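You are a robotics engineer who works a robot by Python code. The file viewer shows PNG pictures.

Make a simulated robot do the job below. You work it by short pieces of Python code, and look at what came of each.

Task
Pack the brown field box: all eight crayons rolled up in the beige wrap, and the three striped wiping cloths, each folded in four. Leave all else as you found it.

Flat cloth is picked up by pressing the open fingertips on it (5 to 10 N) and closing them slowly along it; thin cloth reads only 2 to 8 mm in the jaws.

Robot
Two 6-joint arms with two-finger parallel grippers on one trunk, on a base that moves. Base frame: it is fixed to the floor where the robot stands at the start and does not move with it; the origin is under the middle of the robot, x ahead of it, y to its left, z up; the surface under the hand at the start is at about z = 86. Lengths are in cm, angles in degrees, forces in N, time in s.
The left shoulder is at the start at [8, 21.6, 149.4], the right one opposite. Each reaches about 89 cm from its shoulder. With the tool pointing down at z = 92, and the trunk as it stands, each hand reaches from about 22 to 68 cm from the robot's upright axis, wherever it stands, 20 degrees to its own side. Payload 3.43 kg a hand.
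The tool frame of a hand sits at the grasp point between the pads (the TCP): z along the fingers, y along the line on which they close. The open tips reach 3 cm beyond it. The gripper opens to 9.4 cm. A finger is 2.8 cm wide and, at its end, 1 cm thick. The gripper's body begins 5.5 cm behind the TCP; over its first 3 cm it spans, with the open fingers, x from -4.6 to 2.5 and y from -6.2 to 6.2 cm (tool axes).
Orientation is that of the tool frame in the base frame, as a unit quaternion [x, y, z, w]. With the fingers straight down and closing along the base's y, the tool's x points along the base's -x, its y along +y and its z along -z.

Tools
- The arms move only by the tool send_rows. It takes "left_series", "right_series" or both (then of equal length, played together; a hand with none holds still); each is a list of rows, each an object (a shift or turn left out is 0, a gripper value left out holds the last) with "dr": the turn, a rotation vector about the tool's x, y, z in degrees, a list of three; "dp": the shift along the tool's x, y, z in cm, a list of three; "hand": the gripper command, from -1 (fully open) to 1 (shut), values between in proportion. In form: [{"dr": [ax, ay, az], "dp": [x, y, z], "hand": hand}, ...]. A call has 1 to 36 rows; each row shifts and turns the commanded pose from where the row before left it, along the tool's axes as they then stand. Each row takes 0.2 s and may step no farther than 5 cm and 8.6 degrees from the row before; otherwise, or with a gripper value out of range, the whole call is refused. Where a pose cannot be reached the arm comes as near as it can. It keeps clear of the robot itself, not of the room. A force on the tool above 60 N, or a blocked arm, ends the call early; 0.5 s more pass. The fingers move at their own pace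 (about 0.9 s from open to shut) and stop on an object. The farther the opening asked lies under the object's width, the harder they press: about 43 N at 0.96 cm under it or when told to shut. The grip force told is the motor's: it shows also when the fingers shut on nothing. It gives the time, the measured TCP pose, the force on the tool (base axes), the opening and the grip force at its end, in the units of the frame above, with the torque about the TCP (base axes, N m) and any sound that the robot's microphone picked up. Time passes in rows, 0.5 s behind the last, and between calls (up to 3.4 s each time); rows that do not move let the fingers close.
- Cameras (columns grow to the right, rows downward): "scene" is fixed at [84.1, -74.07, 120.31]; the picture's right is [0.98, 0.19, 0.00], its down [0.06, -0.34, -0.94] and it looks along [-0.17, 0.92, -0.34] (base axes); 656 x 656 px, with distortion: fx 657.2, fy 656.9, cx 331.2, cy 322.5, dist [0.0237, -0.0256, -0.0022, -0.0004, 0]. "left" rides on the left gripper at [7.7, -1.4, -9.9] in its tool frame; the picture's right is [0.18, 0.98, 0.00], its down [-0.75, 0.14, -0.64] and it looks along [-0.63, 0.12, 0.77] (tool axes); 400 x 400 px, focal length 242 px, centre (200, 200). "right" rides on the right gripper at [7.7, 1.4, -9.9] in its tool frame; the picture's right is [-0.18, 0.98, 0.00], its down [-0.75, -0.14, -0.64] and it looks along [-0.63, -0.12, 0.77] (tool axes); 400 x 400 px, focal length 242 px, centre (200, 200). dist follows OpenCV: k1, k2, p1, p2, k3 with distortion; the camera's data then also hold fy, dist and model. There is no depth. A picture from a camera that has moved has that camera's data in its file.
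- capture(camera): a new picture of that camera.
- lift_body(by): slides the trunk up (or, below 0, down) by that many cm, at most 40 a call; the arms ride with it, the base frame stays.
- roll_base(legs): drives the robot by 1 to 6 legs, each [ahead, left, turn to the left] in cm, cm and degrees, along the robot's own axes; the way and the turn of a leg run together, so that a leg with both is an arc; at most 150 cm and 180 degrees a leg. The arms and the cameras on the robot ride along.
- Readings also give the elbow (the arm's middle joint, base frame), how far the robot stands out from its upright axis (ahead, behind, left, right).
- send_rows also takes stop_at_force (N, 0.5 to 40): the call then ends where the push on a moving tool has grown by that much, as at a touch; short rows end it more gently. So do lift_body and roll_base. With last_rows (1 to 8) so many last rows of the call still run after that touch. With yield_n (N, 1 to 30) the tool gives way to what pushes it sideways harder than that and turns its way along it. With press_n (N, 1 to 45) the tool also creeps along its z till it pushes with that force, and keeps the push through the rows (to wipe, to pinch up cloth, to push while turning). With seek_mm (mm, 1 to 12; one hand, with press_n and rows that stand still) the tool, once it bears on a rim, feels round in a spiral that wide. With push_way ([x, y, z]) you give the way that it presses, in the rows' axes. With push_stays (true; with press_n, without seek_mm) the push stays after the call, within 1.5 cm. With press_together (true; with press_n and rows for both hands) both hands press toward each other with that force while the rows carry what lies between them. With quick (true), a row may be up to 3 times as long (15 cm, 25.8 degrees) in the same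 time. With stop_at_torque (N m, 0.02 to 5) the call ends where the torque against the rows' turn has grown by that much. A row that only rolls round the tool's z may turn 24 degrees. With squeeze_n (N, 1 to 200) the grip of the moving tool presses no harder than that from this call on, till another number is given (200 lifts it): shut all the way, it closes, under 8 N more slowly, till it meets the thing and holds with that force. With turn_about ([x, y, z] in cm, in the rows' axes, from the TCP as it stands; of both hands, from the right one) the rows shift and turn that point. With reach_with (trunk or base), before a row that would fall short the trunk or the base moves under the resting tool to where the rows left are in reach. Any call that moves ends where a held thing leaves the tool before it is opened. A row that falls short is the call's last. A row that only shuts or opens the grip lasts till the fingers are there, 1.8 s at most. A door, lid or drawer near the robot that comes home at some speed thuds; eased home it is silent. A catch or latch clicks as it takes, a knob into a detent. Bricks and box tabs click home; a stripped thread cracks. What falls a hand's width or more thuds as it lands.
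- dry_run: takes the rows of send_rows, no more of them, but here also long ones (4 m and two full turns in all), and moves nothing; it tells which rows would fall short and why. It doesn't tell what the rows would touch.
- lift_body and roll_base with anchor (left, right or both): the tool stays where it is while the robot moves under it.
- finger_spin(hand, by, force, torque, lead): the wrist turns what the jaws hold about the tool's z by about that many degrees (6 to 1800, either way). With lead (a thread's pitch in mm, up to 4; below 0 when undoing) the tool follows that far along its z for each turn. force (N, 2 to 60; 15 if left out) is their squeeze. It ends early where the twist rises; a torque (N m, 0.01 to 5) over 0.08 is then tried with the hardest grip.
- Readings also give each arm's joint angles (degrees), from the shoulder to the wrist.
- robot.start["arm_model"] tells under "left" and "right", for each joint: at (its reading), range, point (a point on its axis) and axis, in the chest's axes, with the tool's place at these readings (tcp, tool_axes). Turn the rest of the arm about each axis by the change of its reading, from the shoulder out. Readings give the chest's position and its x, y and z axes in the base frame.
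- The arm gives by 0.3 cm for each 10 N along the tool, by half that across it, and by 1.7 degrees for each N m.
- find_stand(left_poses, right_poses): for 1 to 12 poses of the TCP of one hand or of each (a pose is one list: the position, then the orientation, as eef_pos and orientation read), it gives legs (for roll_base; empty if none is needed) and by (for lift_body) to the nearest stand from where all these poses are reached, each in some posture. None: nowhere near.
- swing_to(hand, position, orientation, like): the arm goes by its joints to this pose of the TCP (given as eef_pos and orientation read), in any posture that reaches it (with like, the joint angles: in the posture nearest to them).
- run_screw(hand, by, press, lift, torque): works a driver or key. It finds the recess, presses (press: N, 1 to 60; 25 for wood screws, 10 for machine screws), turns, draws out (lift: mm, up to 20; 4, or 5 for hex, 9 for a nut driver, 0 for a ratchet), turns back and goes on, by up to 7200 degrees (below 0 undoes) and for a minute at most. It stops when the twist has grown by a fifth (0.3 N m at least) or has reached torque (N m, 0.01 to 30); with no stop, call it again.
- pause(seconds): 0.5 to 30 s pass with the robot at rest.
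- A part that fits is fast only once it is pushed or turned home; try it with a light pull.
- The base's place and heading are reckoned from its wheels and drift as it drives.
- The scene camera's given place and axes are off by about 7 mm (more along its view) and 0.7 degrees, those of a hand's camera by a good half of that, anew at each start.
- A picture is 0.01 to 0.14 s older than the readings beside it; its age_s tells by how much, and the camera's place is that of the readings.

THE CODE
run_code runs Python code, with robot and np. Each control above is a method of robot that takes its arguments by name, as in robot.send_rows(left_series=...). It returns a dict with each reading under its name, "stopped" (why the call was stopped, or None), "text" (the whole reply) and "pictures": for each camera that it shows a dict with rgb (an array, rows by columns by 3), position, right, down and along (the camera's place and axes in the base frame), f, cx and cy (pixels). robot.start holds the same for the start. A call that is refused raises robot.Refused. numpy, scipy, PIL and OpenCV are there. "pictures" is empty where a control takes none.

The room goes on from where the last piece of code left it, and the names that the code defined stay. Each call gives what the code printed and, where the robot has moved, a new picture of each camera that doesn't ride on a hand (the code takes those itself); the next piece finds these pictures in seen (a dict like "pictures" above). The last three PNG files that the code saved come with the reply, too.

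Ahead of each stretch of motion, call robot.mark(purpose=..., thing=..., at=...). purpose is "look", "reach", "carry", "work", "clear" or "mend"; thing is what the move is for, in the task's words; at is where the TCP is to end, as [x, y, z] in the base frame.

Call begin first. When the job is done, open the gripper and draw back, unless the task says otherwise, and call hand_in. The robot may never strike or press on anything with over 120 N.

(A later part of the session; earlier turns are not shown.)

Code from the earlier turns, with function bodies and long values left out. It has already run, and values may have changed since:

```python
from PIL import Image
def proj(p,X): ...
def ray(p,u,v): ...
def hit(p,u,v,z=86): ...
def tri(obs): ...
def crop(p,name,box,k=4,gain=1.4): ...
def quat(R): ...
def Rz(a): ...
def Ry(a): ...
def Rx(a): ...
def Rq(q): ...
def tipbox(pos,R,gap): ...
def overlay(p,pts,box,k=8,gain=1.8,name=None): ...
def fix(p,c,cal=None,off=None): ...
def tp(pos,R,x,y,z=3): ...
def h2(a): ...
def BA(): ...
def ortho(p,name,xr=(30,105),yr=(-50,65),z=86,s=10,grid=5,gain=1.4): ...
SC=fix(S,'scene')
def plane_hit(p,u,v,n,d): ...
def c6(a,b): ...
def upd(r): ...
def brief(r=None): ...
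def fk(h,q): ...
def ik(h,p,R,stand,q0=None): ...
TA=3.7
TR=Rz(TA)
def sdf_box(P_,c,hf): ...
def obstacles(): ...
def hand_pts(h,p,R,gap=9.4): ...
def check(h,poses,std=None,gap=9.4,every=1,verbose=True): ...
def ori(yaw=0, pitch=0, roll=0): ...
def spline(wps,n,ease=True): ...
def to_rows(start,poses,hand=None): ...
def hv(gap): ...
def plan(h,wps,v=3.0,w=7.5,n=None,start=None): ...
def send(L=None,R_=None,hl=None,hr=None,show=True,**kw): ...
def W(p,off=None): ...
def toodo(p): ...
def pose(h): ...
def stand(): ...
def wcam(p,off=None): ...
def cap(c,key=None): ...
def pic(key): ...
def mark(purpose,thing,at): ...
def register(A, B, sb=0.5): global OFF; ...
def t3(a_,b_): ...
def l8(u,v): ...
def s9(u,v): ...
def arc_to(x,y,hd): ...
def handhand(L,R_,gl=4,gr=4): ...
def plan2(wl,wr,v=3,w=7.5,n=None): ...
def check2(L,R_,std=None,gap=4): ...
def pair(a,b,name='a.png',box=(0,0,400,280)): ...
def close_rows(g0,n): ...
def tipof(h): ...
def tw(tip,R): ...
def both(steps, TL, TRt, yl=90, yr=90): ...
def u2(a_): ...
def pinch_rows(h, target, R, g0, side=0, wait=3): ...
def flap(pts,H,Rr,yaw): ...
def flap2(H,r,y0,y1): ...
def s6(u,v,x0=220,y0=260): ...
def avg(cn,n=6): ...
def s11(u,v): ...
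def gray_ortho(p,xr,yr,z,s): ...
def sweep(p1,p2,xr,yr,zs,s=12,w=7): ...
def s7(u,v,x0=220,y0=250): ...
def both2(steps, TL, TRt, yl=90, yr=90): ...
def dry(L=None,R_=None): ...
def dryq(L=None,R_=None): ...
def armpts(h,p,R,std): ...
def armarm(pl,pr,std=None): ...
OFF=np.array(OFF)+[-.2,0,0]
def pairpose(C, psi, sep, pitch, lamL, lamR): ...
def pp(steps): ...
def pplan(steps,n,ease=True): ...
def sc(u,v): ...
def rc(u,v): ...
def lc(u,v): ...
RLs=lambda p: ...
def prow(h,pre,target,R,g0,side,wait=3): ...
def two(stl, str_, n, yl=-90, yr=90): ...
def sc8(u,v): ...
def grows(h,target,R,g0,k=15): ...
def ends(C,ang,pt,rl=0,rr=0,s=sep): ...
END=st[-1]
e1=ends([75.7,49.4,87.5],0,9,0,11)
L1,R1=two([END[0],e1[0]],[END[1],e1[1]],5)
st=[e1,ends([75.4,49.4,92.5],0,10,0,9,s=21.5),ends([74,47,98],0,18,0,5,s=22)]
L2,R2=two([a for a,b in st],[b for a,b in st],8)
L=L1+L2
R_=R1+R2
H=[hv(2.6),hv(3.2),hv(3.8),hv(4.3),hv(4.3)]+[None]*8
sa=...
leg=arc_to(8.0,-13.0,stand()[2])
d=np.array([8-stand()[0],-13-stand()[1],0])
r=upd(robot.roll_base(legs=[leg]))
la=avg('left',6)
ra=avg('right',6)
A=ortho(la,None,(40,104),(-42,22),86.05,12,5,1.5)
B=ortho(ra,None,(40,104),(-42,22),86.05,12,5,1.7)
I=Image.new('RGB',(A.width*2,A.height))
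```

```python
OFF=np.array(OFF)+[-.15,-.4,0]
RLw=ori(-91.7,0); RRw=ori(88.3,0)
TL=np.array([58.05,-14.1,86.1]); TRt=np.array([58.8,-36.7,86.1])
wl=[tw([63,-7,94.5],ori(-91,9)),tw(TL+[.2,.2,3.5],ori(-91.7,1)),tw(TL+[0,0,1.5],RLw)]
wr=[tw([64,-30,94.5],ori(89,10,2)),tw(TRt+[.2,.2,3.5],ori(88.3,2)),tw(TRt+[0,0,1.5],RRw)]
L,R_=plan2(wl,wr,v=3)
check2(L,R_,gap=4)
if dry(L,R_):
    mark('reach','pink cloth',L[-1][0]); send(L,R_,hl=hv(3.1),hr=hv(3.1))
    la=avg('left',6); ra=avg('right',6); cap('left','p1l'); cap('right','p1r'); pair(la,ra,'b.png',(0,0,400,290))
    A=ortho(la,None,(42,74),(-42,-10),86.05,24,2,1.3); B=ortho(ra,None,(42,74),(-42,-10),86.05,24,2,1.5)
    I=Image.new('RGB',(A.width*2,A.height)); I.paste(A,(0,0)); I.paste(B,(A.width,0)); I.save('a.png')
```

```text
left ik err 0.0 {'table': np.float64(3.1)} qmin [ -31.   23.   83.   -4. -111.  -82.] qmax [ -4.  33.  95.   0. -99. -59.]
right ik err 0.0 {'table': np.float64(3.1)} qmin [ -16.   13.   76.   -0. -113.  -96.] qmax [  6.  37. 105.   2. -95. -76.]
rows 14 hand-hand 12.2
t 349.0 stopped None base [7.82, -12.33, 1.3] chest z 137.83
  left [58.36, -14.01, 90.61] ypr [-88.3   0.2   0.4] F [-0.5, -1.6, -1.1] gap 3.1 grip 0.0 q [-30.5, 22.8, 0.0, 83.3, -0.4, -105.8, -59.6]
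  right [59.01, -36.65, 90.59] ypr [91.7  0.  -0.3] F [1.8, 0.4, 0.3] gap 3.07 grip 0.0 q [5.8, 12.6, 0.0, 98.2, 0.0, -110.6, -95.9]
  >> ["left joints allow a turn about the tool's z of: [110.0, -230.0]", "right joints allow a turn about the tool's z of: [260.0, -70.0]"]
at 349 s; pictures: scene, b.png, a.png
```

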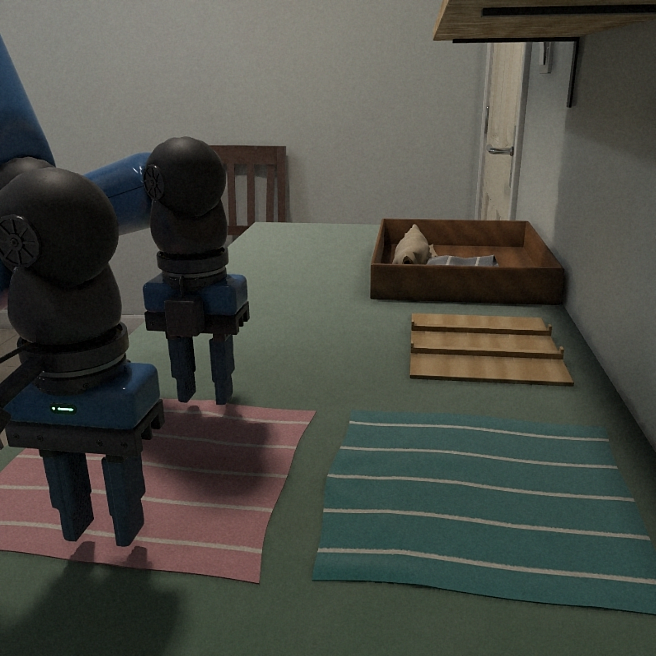

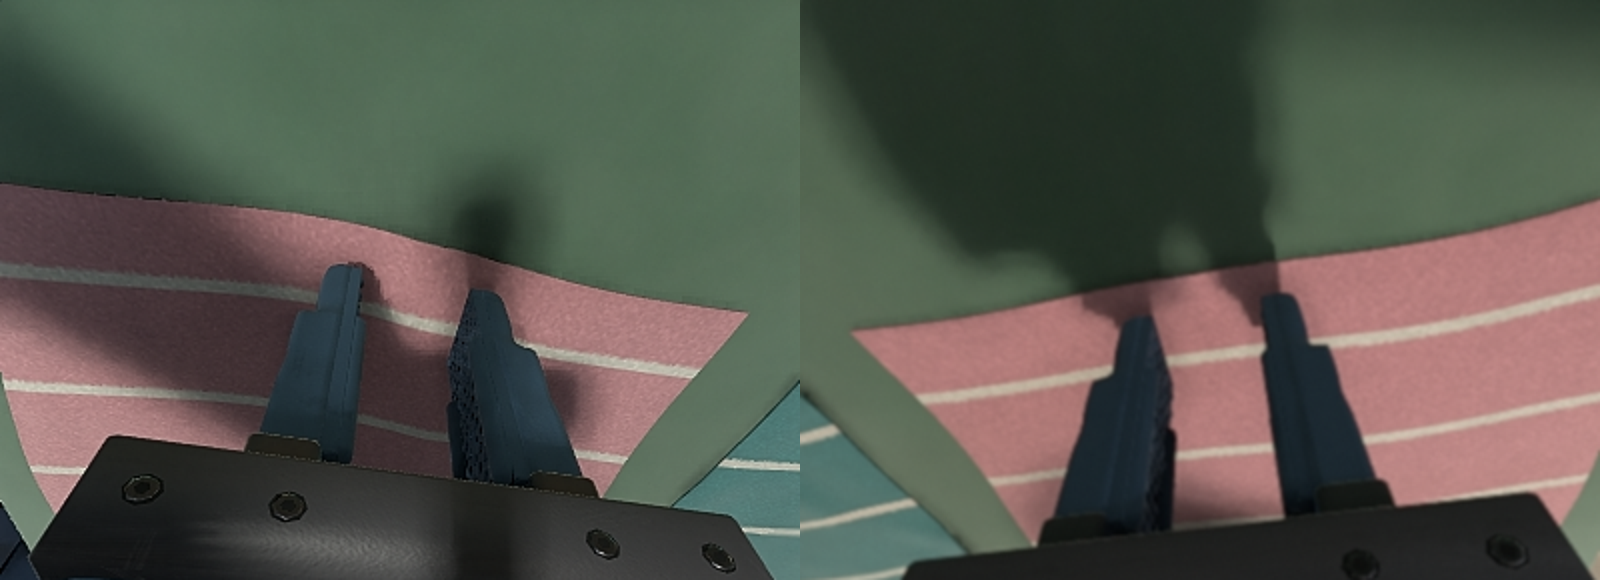

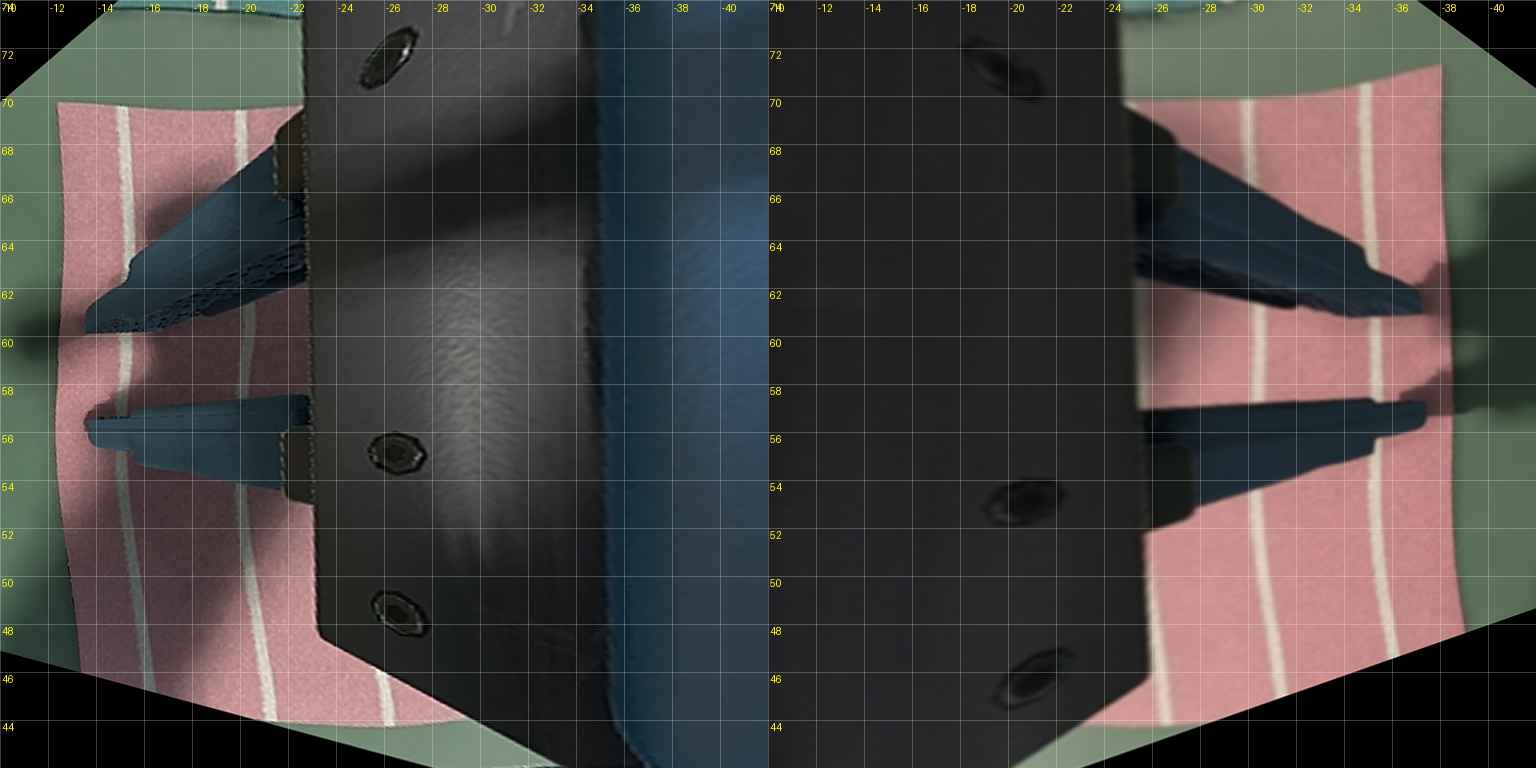

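```python
TL=np.array([57.65,-14.15,86.2]); TRt=np.array([58.9,-36.65,86.2]); RLw=ori(-90.6,0); RRw=ori(89.4,0)
L=plan('left',[tw(TL+[0,0,.4],RLw)],n=2); R_=plan('right',[tw(TRt+[0,0,.4],RRw)],n=2)
mark('reach','pink cloth',tw(TL,RLw)[0]); send(L,R_,show=False)
rl=prow('left',[],tw(TL,RLw)[0],RLw,3.1,0); rr=prow('right',[],tw(TRt,RRw)[0],RRw,3.1,0)
r=upd(robot.send_rows(left_series=rl,right_series=rr,press_n=7,squeeze_n=20)); brief(r)
TL,TRt=tipof('left'),tipof('right'); print(TL,TRt)
def f1(steps,n,TL,TRt,yl=-90.6,yr=89.4):
    a=[(*(TL+TR@[dx,dy+s_,0])[:2],z,pt,yl) for dx,dy,s_,z,pt in steps]; b=[(*(TRt+TR@[dx,dy-s_,0])[:2],z,pt,yr) for dx,dy,s_,z,pt in steps]
    return two(a,b,n)
if 0.12<r['left_finger_gap']<.5 and 0.12<r['right_finger_gap']<.5:
    ST1=[(0,0,0,86.15,0),(.3,0,0,90,8),(1.5,0,.03,95,22),(4.5,0,.05,99.6,38)]
    L,R_=f1(ST1,13,TL,TRt); check2(L,R_,gap=.3)
    if dry(L,R_):
        mark('work','pink cloth',L[-1][0]); send(L,R_)
la=avg('left',4); ra=avg('right',4); pair(la,ra,'b.png',(0,0,400,290))
```

```text
t 355.4 stopped None base [7.82, -12.32, 1.3] chest z 137.83
  left [57.95, -14.07, 89.16] ypr [-87.2  -0.3  -0. ] F [-0.3, -3.9, 6.4] gap 0.19 grip 22.4 q [-30.5, 22.1, 0.0, 81.7, 0.3, -103.6, -58.3]
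  right [58.96, -36.31, 89.15] ypr [93.2 -0.4  0.1] F [1.7, 3.8, 6.5] gap 0.19 grip 22.3 q [5.5, 12.3, 0.0, 95.9, 0.4, -108.3, -96.9]
  >> ["left joints allow a turn about the tool's z of: [110.0, -230.0]", "right joints allow a turn about the tool's z of: [260.0, -70.0]"]
[ 57.65698921 -14.28890303  86.16004799] [ 58.79113296 -36.48462709  86.15007796]
left ik err 0.0 {'table': np.float64(2.4)} qmin [ -38.   14.   84.  -23. -105.  -58.] qmax [-31.  22. 110.  -1. -92. -58.]
right ik err 0.0 {'table': np.float64(2.4)} qmin [   5.    3.   98.    0. -108.  -97.] qmax [  8.  12. 125.   6. -90. -96.]
rows 13 hand-hand 11.8
t 358.4 stopped None base [7.82, -12.33, 1.3] chest z 137.83
  left [60.64, -13.89, 101.61] ypr [-87.3   0.4  37.7] F [0.1, -6.2, 0.0] gap 0.19 grip 22.3 q [-37.9, 13.7, 0.0, 109.6, -22.9, -92.3, -58.5]
  right [61.69, -36.17, 101.56] ypr [ 92.6  -0.5 -37.8] F [1.2, 3.5, -0.2] gap 0.19 grip 22.2 q [7.4, 2.3, 0.0, 124.4, 5.6, -89.3, -96.5]
  >> ["left joints allow a turn about the tool's z of: [110.0, -230.0]", "right joints allow a turn about the tool's z of: [260.0, -70.0]"]
at 359 s; pictures: scene, b.png
```

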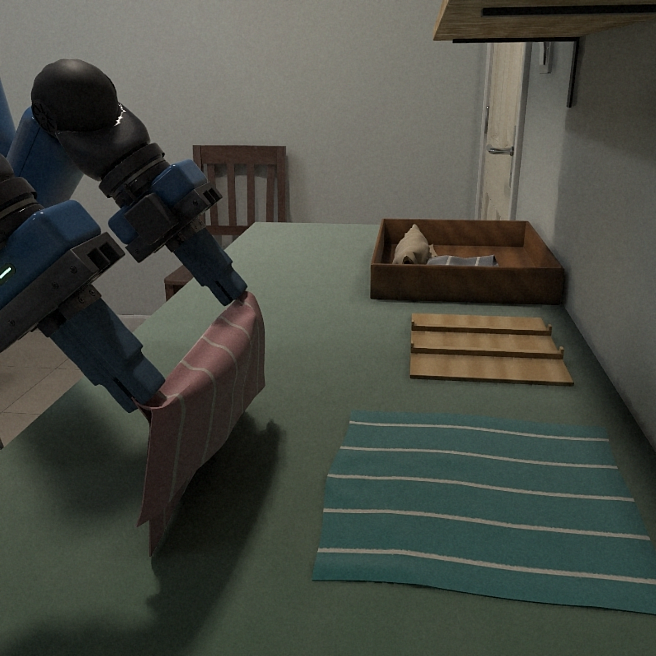

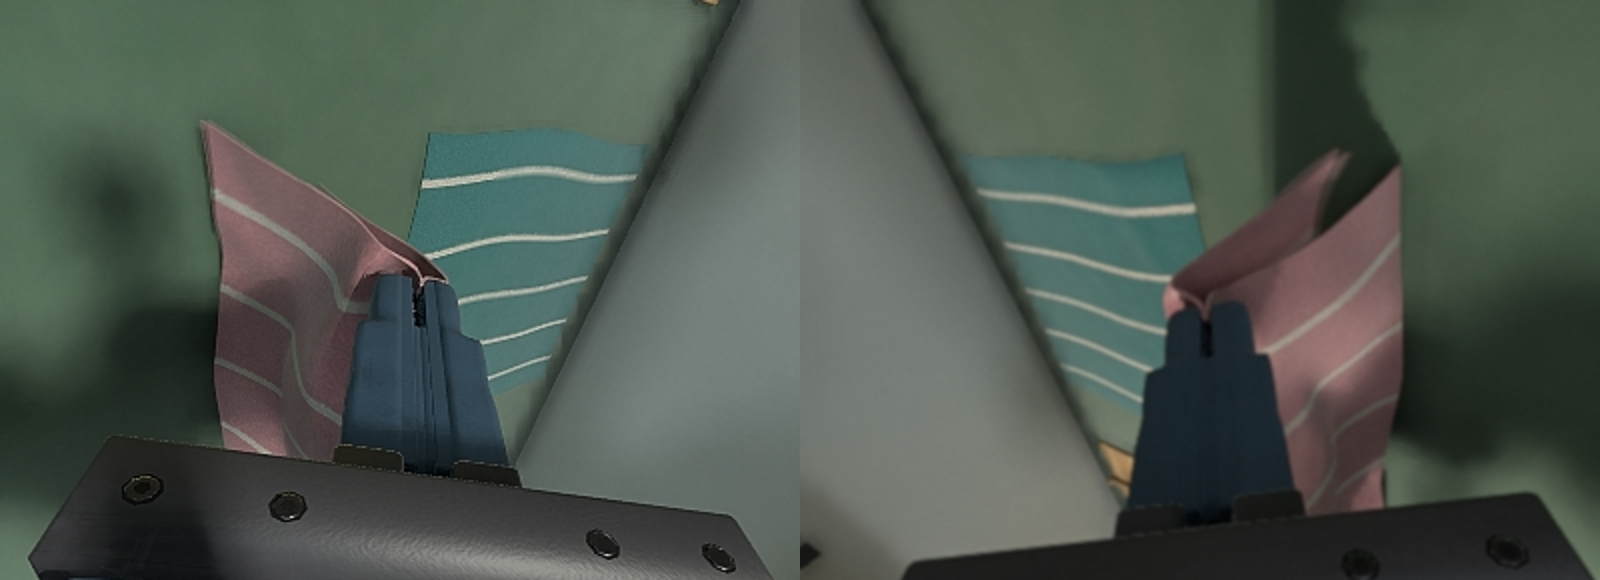

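```python
for fw,pe in [(0,28),(0,22),(1.5,24),(3,26)]:
    ST2=[ST1[-1],(4.5+fw,0,-.1,98.4,38),(3+fw,0,-.12,96.8,37),(-2+fw,0,-.12,92.2,33),(-7.8+fw,0,-.12,88.2,pe+1),(-9.2+fw,0,-.12,87.2,pe)]
    L,R_=f1(ST2,16,TL,TRt); ok=dryq(L,R_); print(fw,pe,ok)
    if ok==['every row is in reach']: break
check2(L,R_,gap=.3)
if ok==['every row is in reach']:
    mark('work','pink cloth',L[-1][0]); send(L,R_)
    la=avg('left',4); ra=avg('right',4); pair(la,ra,'b.png',(0,0,400,290))
```

```text
0 28 ['every row is in reach']
left ik err 0.0 {'table': np.float64(2.0)} qmin [-50.  -2. 108. -23. -91. -58.] qmax [-38.  13. 111. -21. -90. -43.]
right ik err 0.0 {'table': np.float64(2.0)} qmin [   7.  -20.  123.    6.  -88. -102.] qmax [ 11.   2. 126.   6. -79. -97.]
rows 16 hand-hand 11.6
t 363.0 stopped None base [7.82, -12.33, 1.3] chest z 137.83
  left [47.33, -14.77, 89.85] ypr [-87.    0.3  28.3] F [-0.2, -5.1, 0.4] gap 0.19 grip 21.3 q [-49.7, -2.4, 0.0, 110.7, -21.8, -89.8, -42.5]
  right [48.32, -36.9, 89.83] ypr [ 93.1   0.1 -28.3] F [2.0, 3.3, 1.4] gap 0.19 grip 22.3 q [11.4, -20.3, 0.0, 126.5, 6.0, -78.6, -102.6]
  >> ["left joints allow a turn about the tool's z of: [130.0, -210.0]", "right joints allow a turn about the tool's z of: [270.0, -70.0]"]
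at 363 s; pictures: scene, b.png
```

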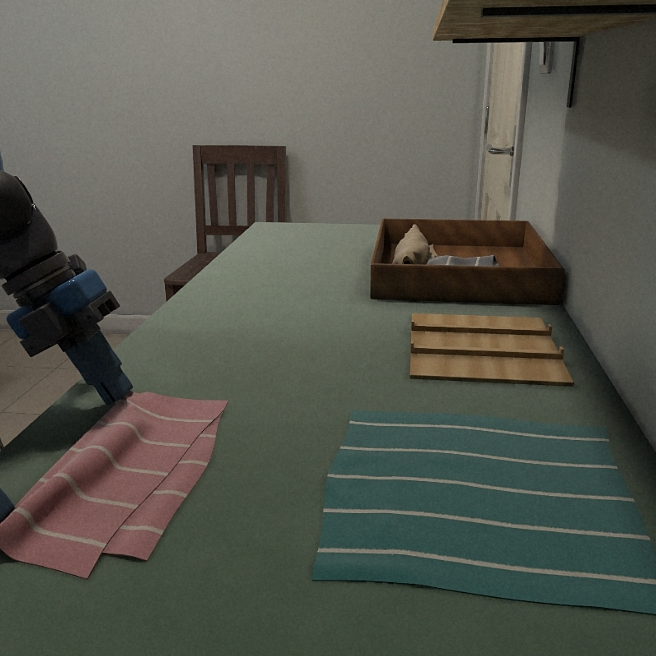

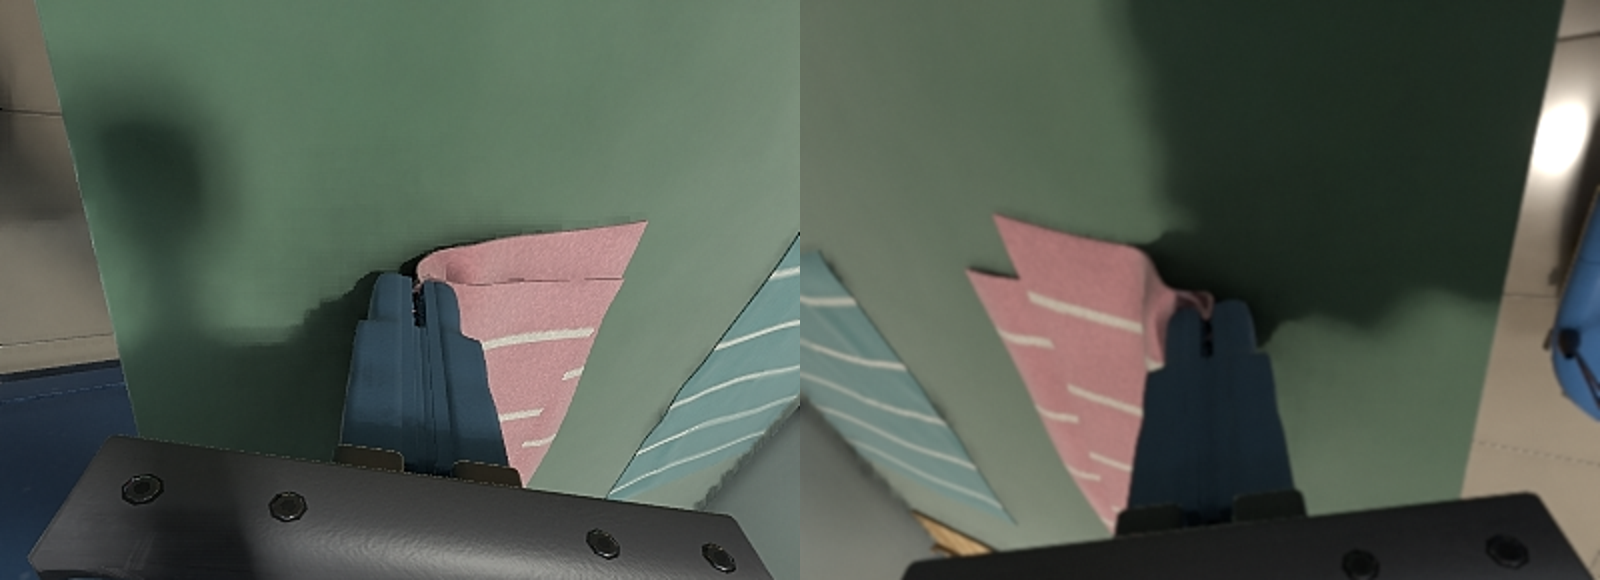

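```python
tl,tr=tipof('left'),tipof('right')
L1,R1=two([(*tl,28,-90.6),(*(tl+[-.3,0,.4]),26.5,-90.6)],[(*tr,28,89.4),(*(tr+[-.3,0,.4]),26.5,89.4)],5)
L2,R2=two([(*(tl+[-.3,0,.4]),26.5,-90.6),(tl[0]-3,tl[1],87.6,18,-90.6),(tl[0]-2.5,tl[1]+1,90.3,15,-93),(55,-12.5,93,8,-130),(61,-17,91.5,-2,-172)],
          [(*(tr+[-.3,0,.4]),26.5,89.4),(tr[0]-3,tr[1],87.6,18,89.4),(tr[0]-3,tr[1],90,18,85),(47.5,-31,91.5,19,42),(48.8,-26.3,89.8,16,3)],20)
L=L1+L2; R_=R1+R2; H=[hv(2.6)]*14+[hv(3.8)]*11
check2(L,R_,gap=3.8); print(min(armarm(a,b) for a,b in zip(L,R_)))
if dry(L,R_):
    mark('clear','pink cloth',L[9][0]); send(L[:11],R_[:11],hl=H[:11],hr=H[:11],show=False)
    mark('reach','pink cloth',R_[-1][0]); send(L[11:],R_[11:],hl=H[11:],hr=H[11:])
    la=avg('left',6); ra=avg('right',6); sa=avg('scene',6); cap('left','p2l'); cap('right','p2r'); pair(la,ra,'b.png',(0,0,400,290))
    A=ortho(la,None,(43,67),(-42,-9),86.15,22,2,1.3); B=ortho(ra,None,(43,67),(-42,-9),86.15,22,2,1.5); C=ortho(sa,None,(43,67),(-42,-9),86.15,22,2,1.5)
    I=Image.new('RGB',(A.width*2,A.height*2)); I.paste(A,(0,0)); I.paste(B,(A.width,0)); I.paste(C,(0,A.height)); I.save('a.png')
```

```text
left ik err 0.0 {'table': np.float64(1.3)} qmin [ -49.   -2.   75.  -21. -113. -139.] qmax [-31.  32. 116.   1. -90. -43.]
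right ik err 0.0 {'table': np.float64(1.3)} qmin [ -14.  -20.  126.   -3. -101. -102.] qmax [ 12. -11. 134.   6. -80.   8.]
rows 25 hand-hand 7.8
7.8
t 369.0 stopped None base [7.82, -12.33, 1.3] chest z 137.83
  left [61.38, -16.87, 94.52] ypr [-168.6   -2.    -0.4] F [-1.8, -1.4, -0.1] gap 3.79 grip 0.1 q [-31.1, 32.0, 0.0, 75.4, 1.0, -109.2, -138.9]
  right [48.25, -26.08, 92.65] ypr [  6.2 -16.1  -0.8] F [1.7, -0.5, 0.6] gap 3.79 grip 0.1 q [-13.7, -10.7, 0.0, 127.1, -3.4, -100.6, 8.1]
  >> ["left joints allow a turn about the tool's z of: [30.0, -310.0]", "right joints allow a turn about the tool's z of: [160.0, -180.0]"]
at 369 s; pictures: scene, b.png, a.png
```

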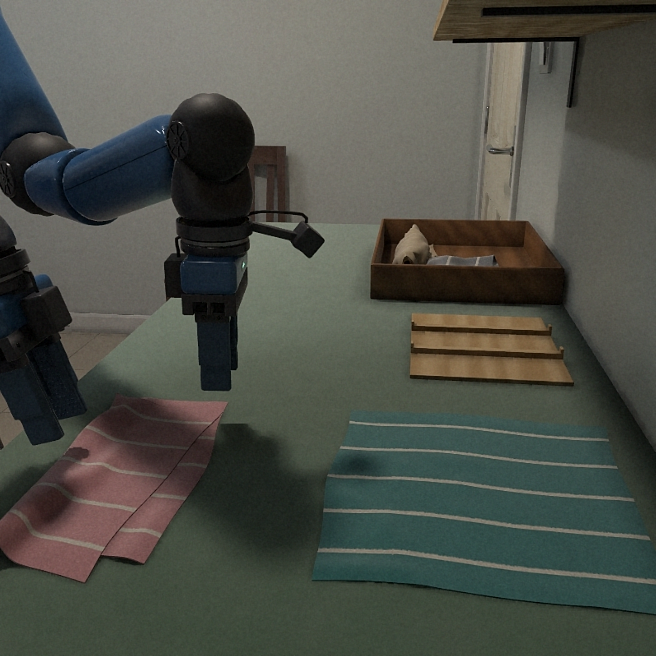

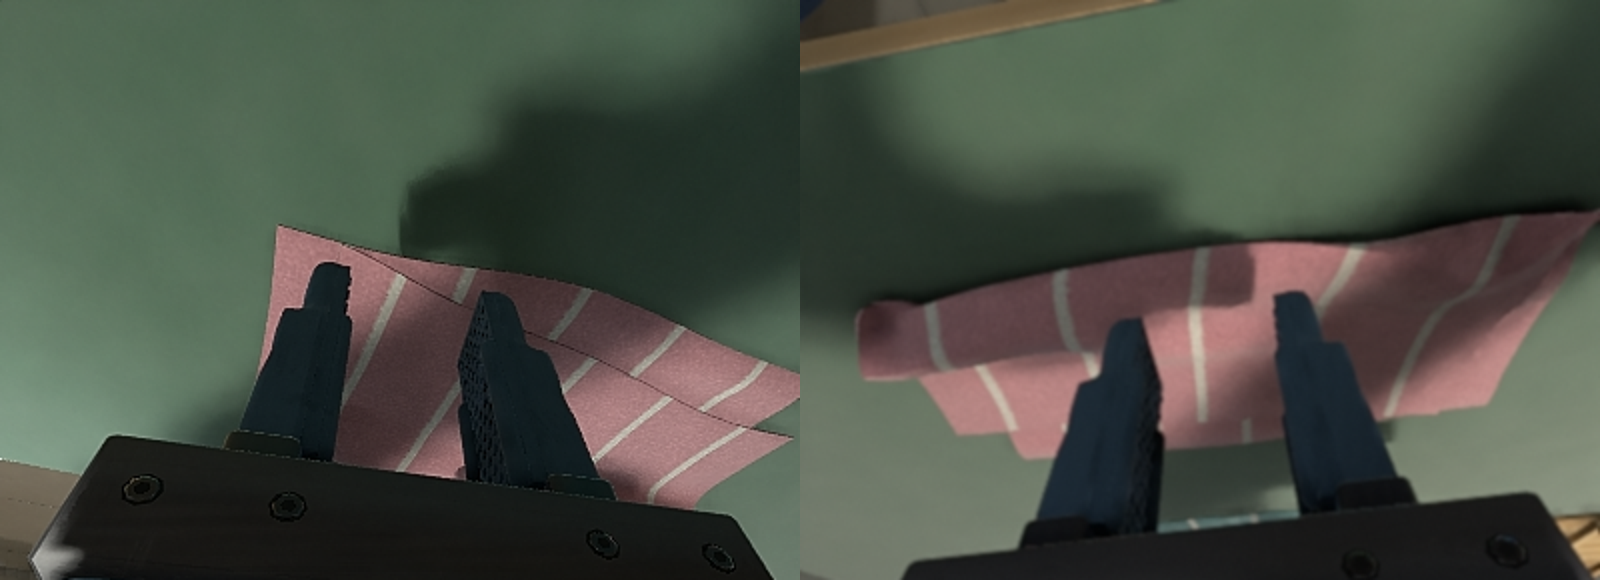

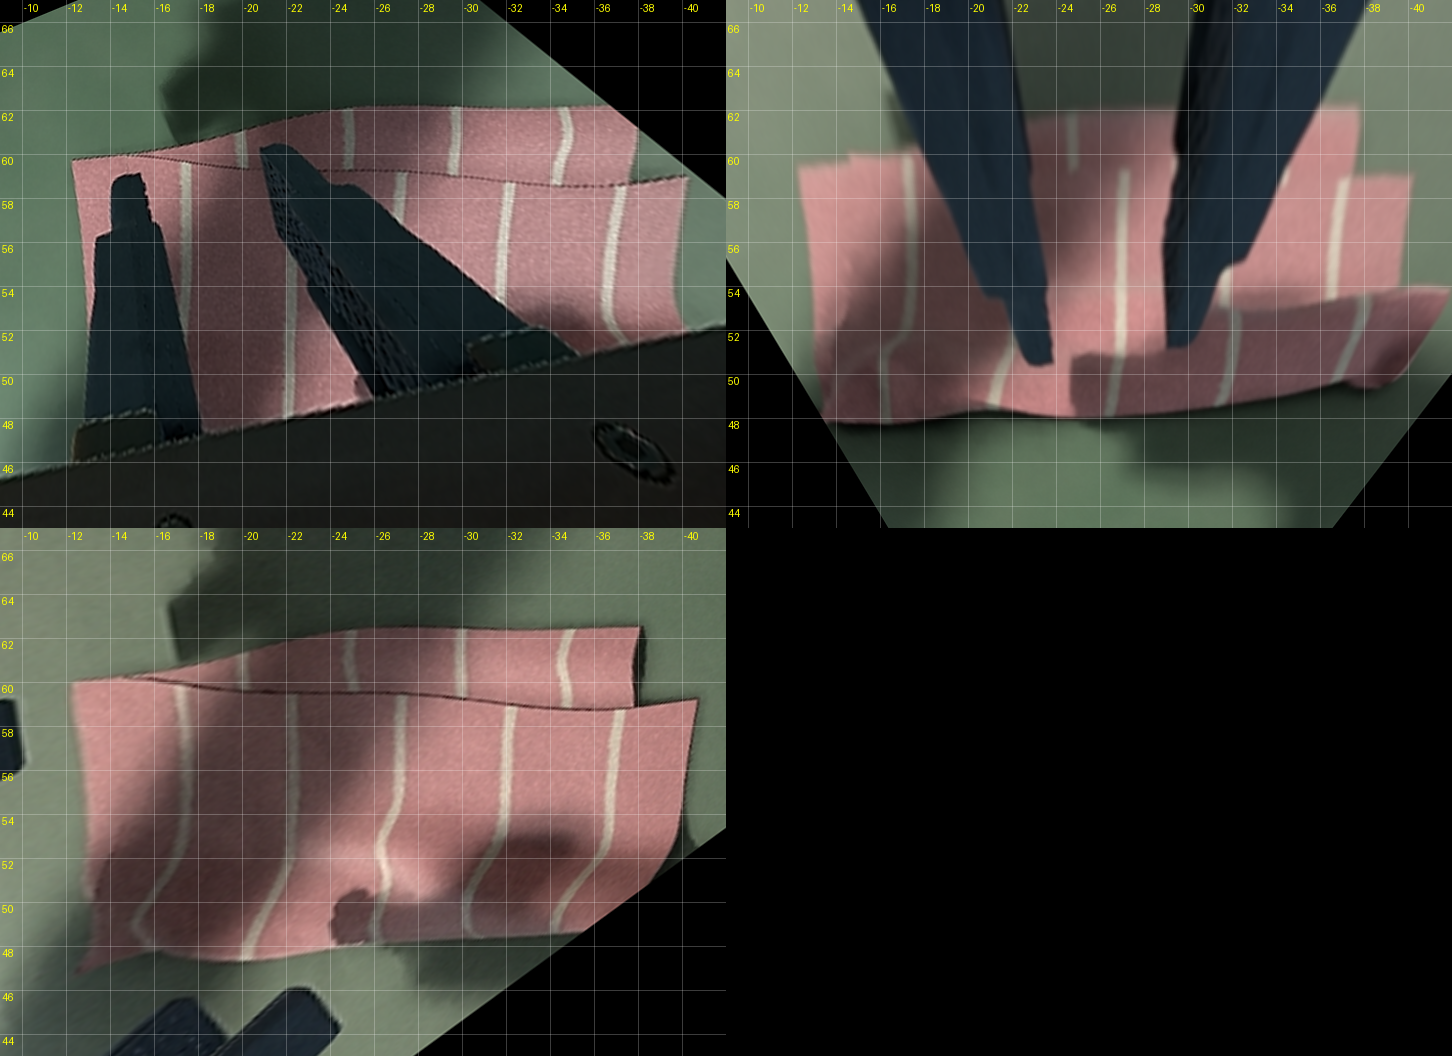

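```python
Rs_=ori(-183,0); P0=np.array([57.6,-18.2,86.25])
L=plan('left',[tw(P0+[.6,.2,2.2],ori(-180,-.5)),tw(P0+[0,0,.4],Rs_)],n=5)
print(min(armarm(a,pose('right')) for a in L))
if dry(L):
    mark('work','pink cloth',tw(P0+[.3,2.4,0],Rs_)[0]); send(L,show=False)
    p=tw(P0,Rs_)[0]; seq=[(p,Rs_)]*3+[(p+np.array([.3,2.4,0])*t,Rs_) for t in np.linspace(0,1,7)[1:]]
    r=upd(robot.send_rows(left_series=to_rows(pose('left'),seq),press_n=4)); brief(r)
    t0=tipof('left')
    L=plan('left',[tw(t0+[0,0,1.8],Rs_),tw([60,-20,90],ori(-181,-3)),tw([60.9,-24.8,89.0],ori(-180,-5))],n=8)
    print(min(armarm(a,pose('right')) for a in L))
    if dry(L):
        mark('reach','pink cloth',L[-1][0]); send(L)
    la=avg('left',6); ra=avg('right',6); sa=avg('scene',6); cap('left','p3l'); cap('right','p3r'); pair(la,ra,'b.png',(0,0,400,290))
    A=ortho(la,None,(43,67),(-42,-9),86.15,22,2,1.3); B=ortho(ra,None,(43,67),(-42,-9),86.15,22,2,1.5); C=ortho(sa,None,(43,67),(-42,-9),86.15,22,2,1.5)
    I=Image.new('RGB',(A.width*2,A.height*2)); I.paste(A,(0,0)); I.paste(B,(A.width,0)); I.paste(C,(0,A.height)); I.save('a.png')
```

```text
2.5
t 372.5 stopped None base [7.82, -12.32, 1.3] chest z 137.83
  left [58.15, -15.75, 89.26] ypr [-179.4    0.2    0.2] F [-2.4, -5.3, 5.4] gap 3.77 grip 0.0 q [-32.1, 23.7, 0.0, 79.5, 0.1, -102.9, -148.9]
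  right [48.18, -26.14, 92.67] ypr [  6.2 -16.1  -0.8] F [1.5, 0.1, 0.9] gap 3.79 grip 0.1 q [-13.6, -10.7, 0.0, 127.2, -3.3, -100.6, 7.9]
  >> ["left joints allow a turn about the tool's z of: [20.0, -320.0]"]
3.7
t 374.5 stopped None base [7.82, -12.33, 1.3] chest z 137.83
  left [61.36, -24.45, 91.79] ypr [-176.8   -5.    -0.4] F [-2.0, -0.9, -0.5] gap 3.79 grip 0.1 q [-37.0, 41.4, 0.0, 53.6, 2.8, -99.2, -141.0]
  right [48.22, -26.15, 92.65] ypr [  6.2 -16.1  -0.8] F [1.3, 0.1, 0.2] gap 3.79 grip 0.0 q [-13.6, -10.7, 0.0, 127.2, -3.3, -100.6, 7.9]
  >> ["left joints allow a turn about the tool's z of: [30.0, -310.0]"]
at 375 s; pictures: scene, b.png, a.png
```

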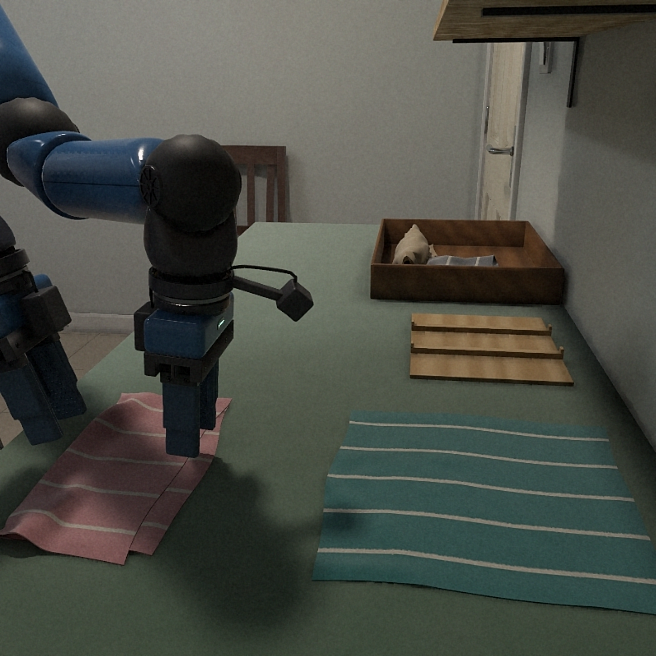

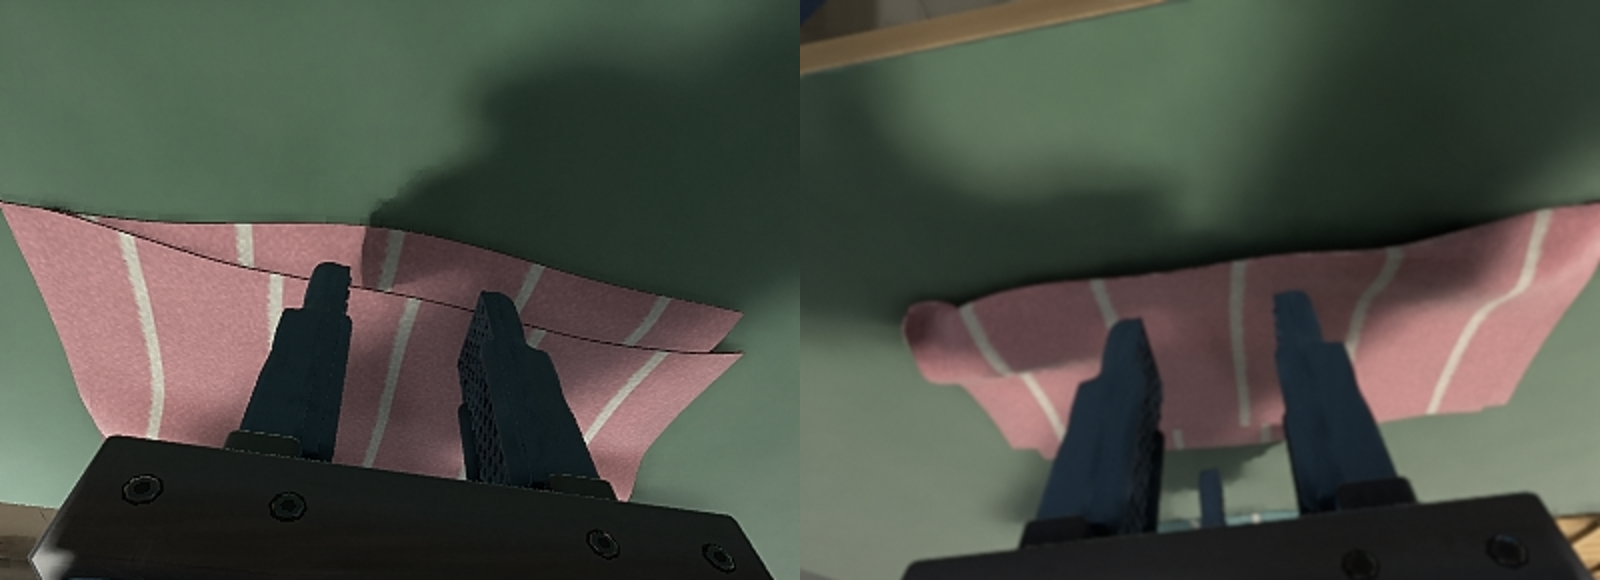

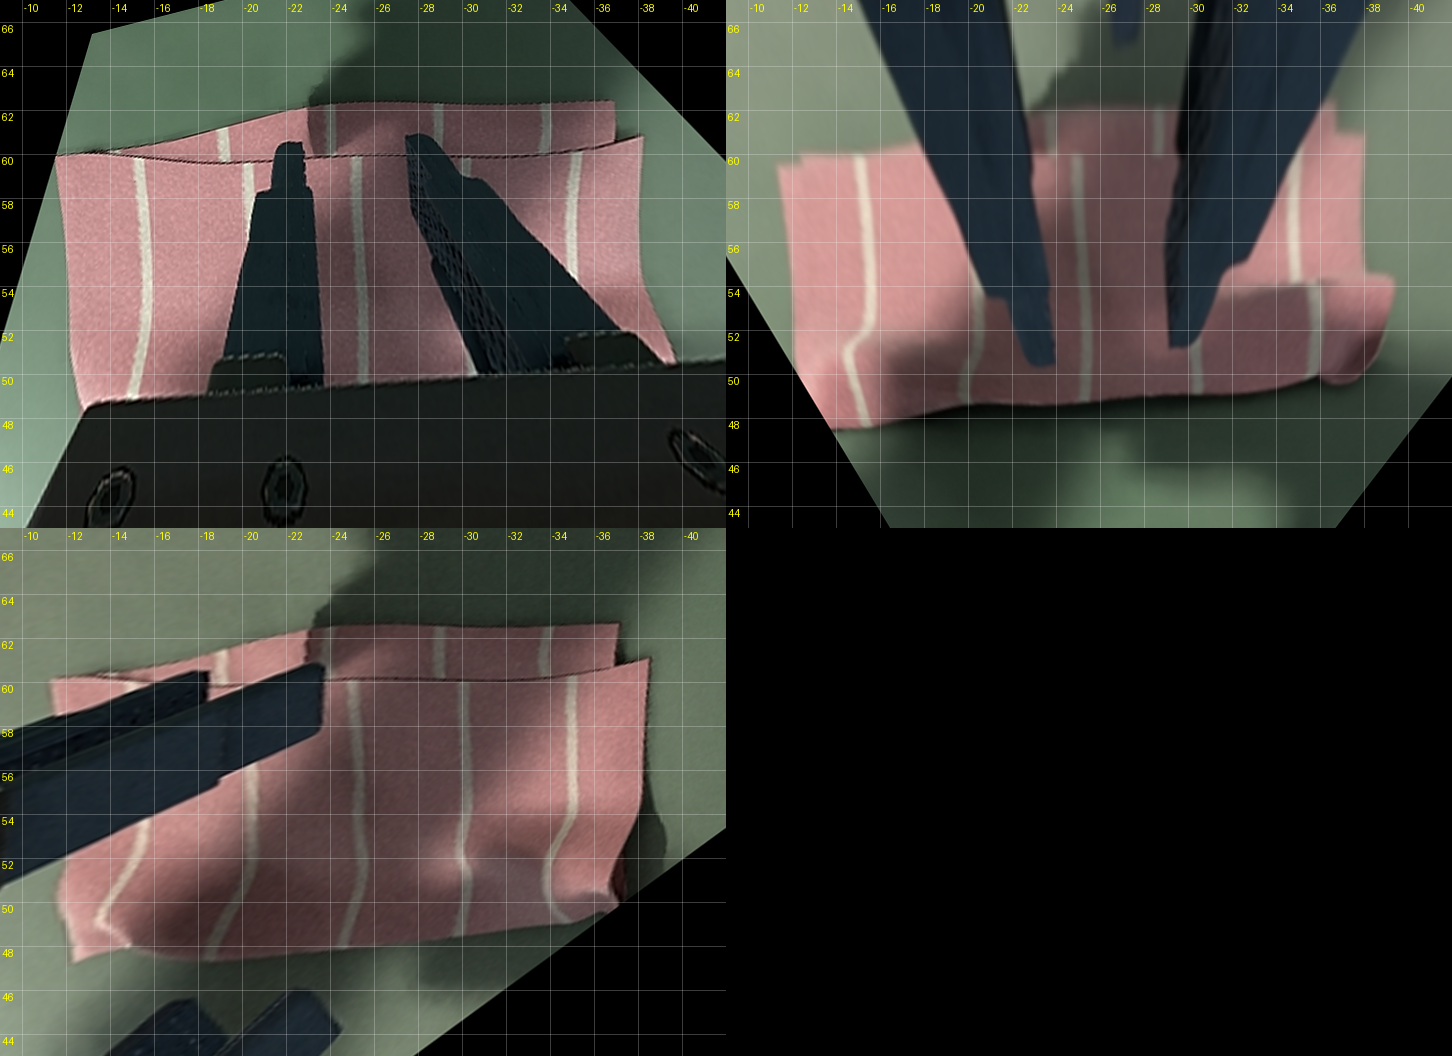

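```python
Rn=ori(0,14); Rf=ori(-181,-5)
Tn=np.array([50.0,-25.05,86.58]); Tf=np.array([60.5,-24.5,86.25])
L=plan('left',[tw(Tf+[.2,0,1.5],Rf),tw(Tf+[0,0,.45],Rf)],n=4); R_=plan('right',[tw(Tn+[-.3,-.2,1.9],ori(.5,15)),tw(Tn+[0,0,.45],Rn)],n=4)
check2(L,R_,gap=3.8); print([float(armarm(a,b)) for a,b in zip(L,R_)])
```

```text
left ik err 0.0 {'table': np.float64(2.1)} qmin [ -37.   41.   51.    3.  -99. -142.] qmax [ -37.   41.   53.    3.  -96. -141.]
right ik err 0.0 {'table': np.float64(2.2)} qmin [ -15.  -10.  120.   -4. -101.   10.] qmax [-14.  -8. 126.  -3. -98.  13.]
rows 4 hand-hand 4.2
[3.8, 3.0, 2.5, 2.3]
at 375 s; pictures: none, as the robot has not moved
```

```python
if dry(L,R_):
    mark('reach','pink cloth',tw(Tf,Rf)[0]); send(L,R_,show=False)
    rl=prow('left',[],tw(Tf+[0,0,.1],Rf)[0],Rf,3.8,0); rr=prow('right',[],tw(Tn+[0,0,.1],Rn)[0],Rn,3.8,0)
    r=upd(robot.send_rows(left_series=rl,right_series=rr,press_n=7)); brief(r)
    la=avg('left',4); ra=avg('right',4); pair(la,ra,'b.png',(0,0,400,290))
    sa=avg('scene',6); crop(sa,'c.png',(0,370,260,590),5,1.5); print(tipof('left'),tipof('right'))
```

```text
t 382.3 stopped None base [7.82, -12.33, 1.3] chest z 137.83
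  left [60.95, -24.26, 89.25] ypr [-178.2   -4.8    0.2] F [-1.0, 0.4, 6.0] gap 0.41 grip 22.3 q [-37.0, 40.6, 0.0, 50.4, 3.1, -94.8, -142.6]
  right [49.6, -24.84, 89.38] ypr [  3.4 -14.1   0.2] F [-1.0, -2.4, 6.6] gap 0.19 grip 21.7 q [-14.9, -8.3, 0.0, 119.0, -3.0, -97.0, 12.2]
  >> ["left joints allow a turn about the tool's z of: [30.0, -310.0]", "right joints allow a turn about the tool's z of: [160.0, -180.0]"]
[ 60.46437374 -24.46176889  86.26060773] [ 50.10019408 -25.03427468  86.47091327]
at 382 s; pictures: scene, b.png, c.png
```

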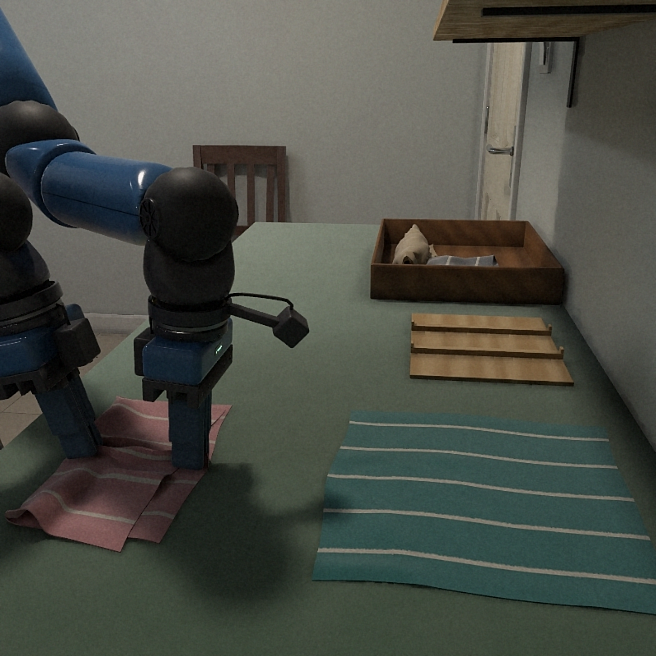

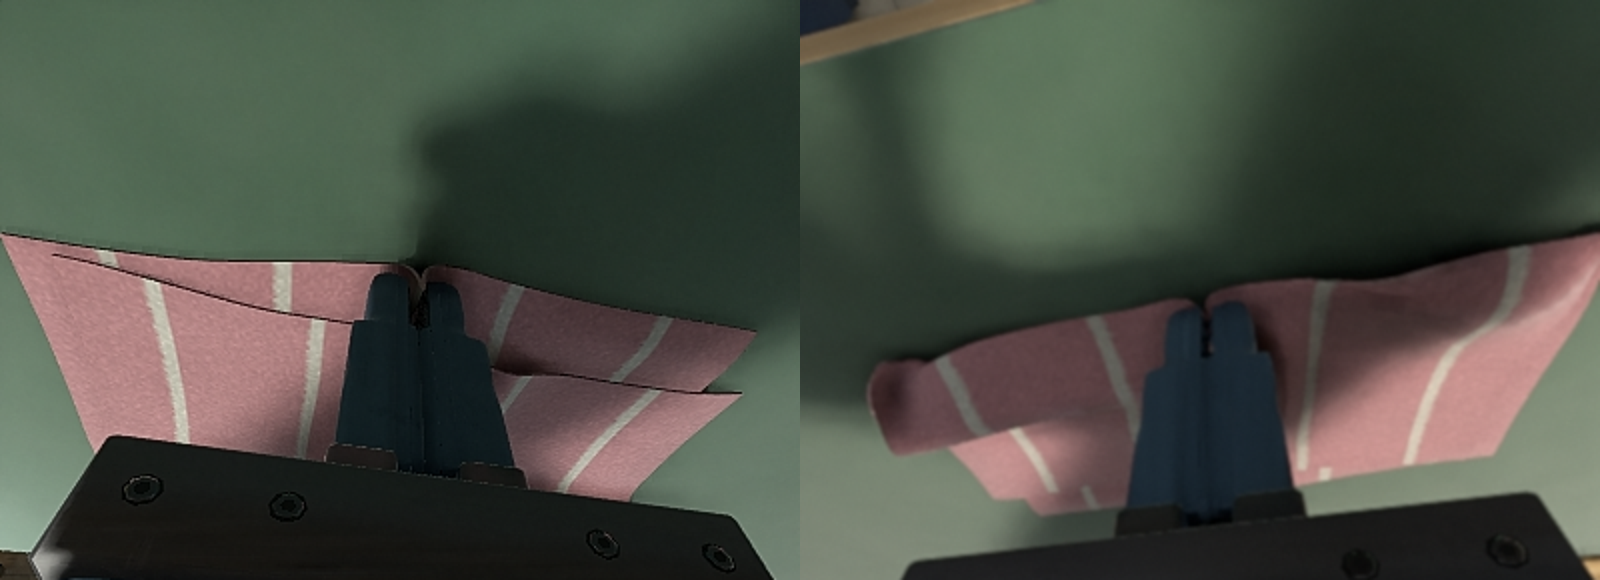

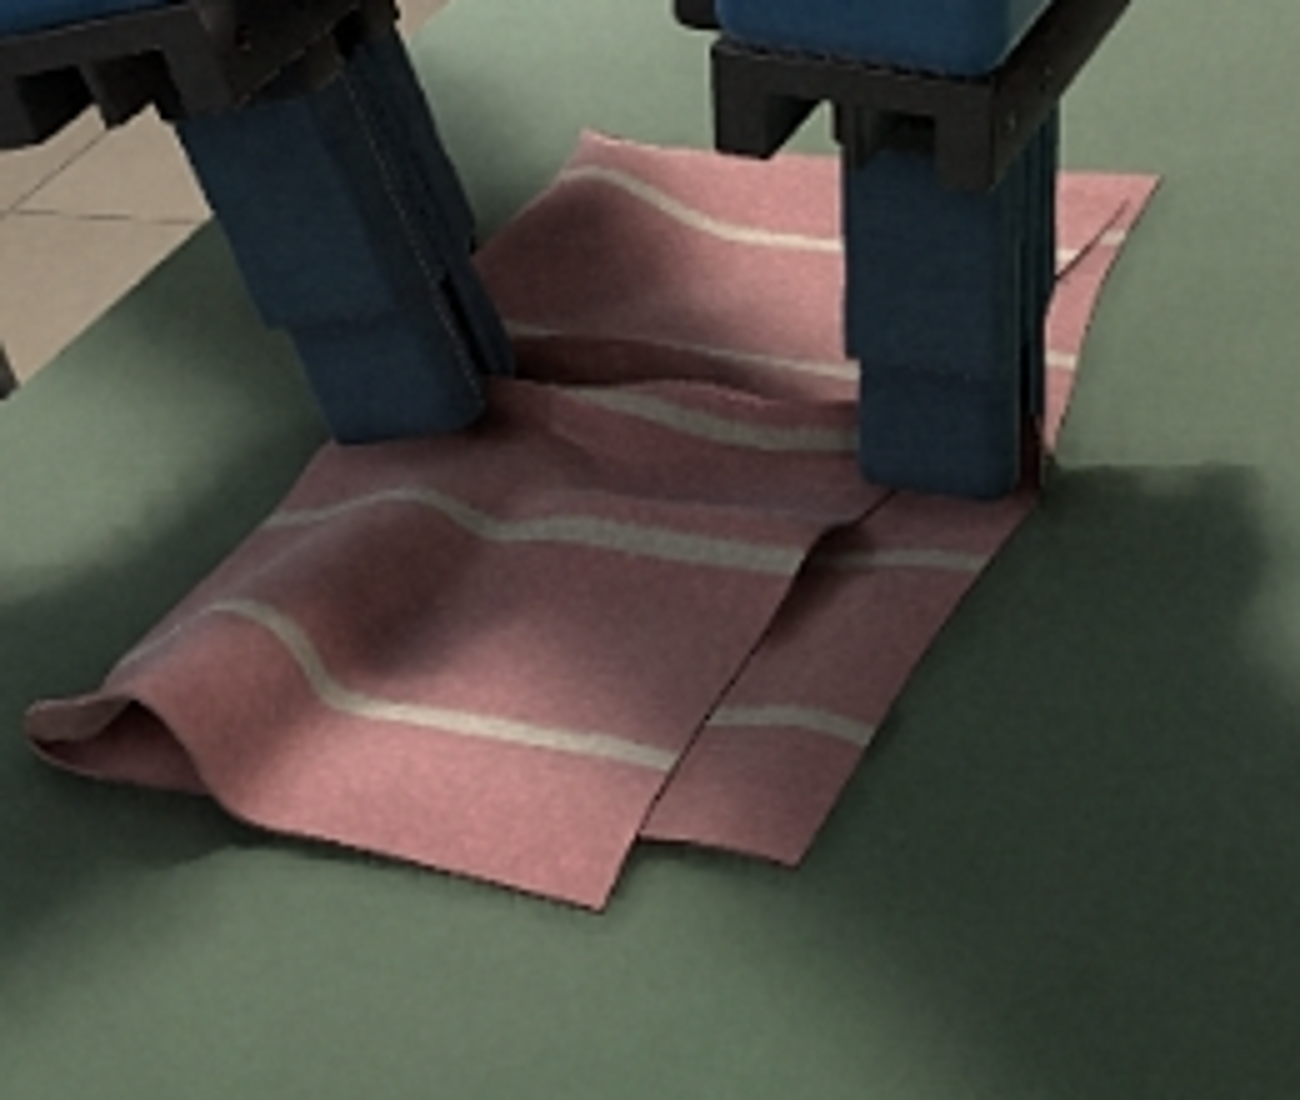

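```python
tl,tr=tipof('left'),tipof('right'); C0=(tl+tr)/2; sp=np.linalg.norm(tl-tr); psi=np.degrees(np.arctan2(*(tr-tl)[1::-1]))-TA; print(sp,psi)
PS=([63,-10,105.3],-90,sp,42,9,9)
L,R_=pplan([(C0+[0,0,.2],psi,sp,0,4.8,14),([55.8,-24.3,90.5],psi+2,sp,0,2,18),([57.3,-22,95.8],-165,sp,12,9,13),([60,-16.5,101],-128,sp,27,10,10),PS],24)
check2(L,R_,gap=.3); print(min(armarm(a,b) for a,b in zip(L,R_)))
if dry(L,R_):
    mark('work','pink cloth',L[-1][0]); send(L,R_)
    la=avg('left',4); ra=avg('right',4); pair(la,ra,'b.png',(0,0,400,290))
    sa=avg('scene',6); crop(sa,'c.png',(170,170,370,400),5,1.7)
```

```text
10.382110156789503 -180.5382578961431
left ik err 0.0 {'table': np.float64(3.2)} qmin [ -37.    9.   55.   -7. -110. -141.] qmax [-21.  40. 126.   2. -93. -73.]
right ik err 0.0 {'table': np.float64(2.8)} qmin [ -22.   -8.  121.   -5. -102.  -75.] qmax [-15.  10. 133.   0. -92.  13.]
rows 24 hand-hand 4.0
2.3
t 387.6 stopped None base [7.82, -12.32, 1.3] chest z 137.83
  left [60.91, -4.28, 107.11] ypr [-92.6  -6.7  42.5] F [-1.1, -4.7, -1.1] gap 0.38 grip 21.2 q [-21.4, 8.0, 0.0, 126.7, -6.8, -92.2, -73.1]
  right [61.74, -15.48, 107.09] ypr [ 99.3  -6.6 -42.4] F [1.8, 1.1, 1.7] gap 0.19 grip 21.8 q [-22.2, 9.3, 0.0, 124.9, -5.0, -91.6, -75.0]
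  >> ["left joints allow a turn about the tool's z of: [100.0, -240.0]", "right joints allow a turn about the tool's z of: [240.0, -90.0]"]
at 389 s; pictures: scene, b.png, c.png
```

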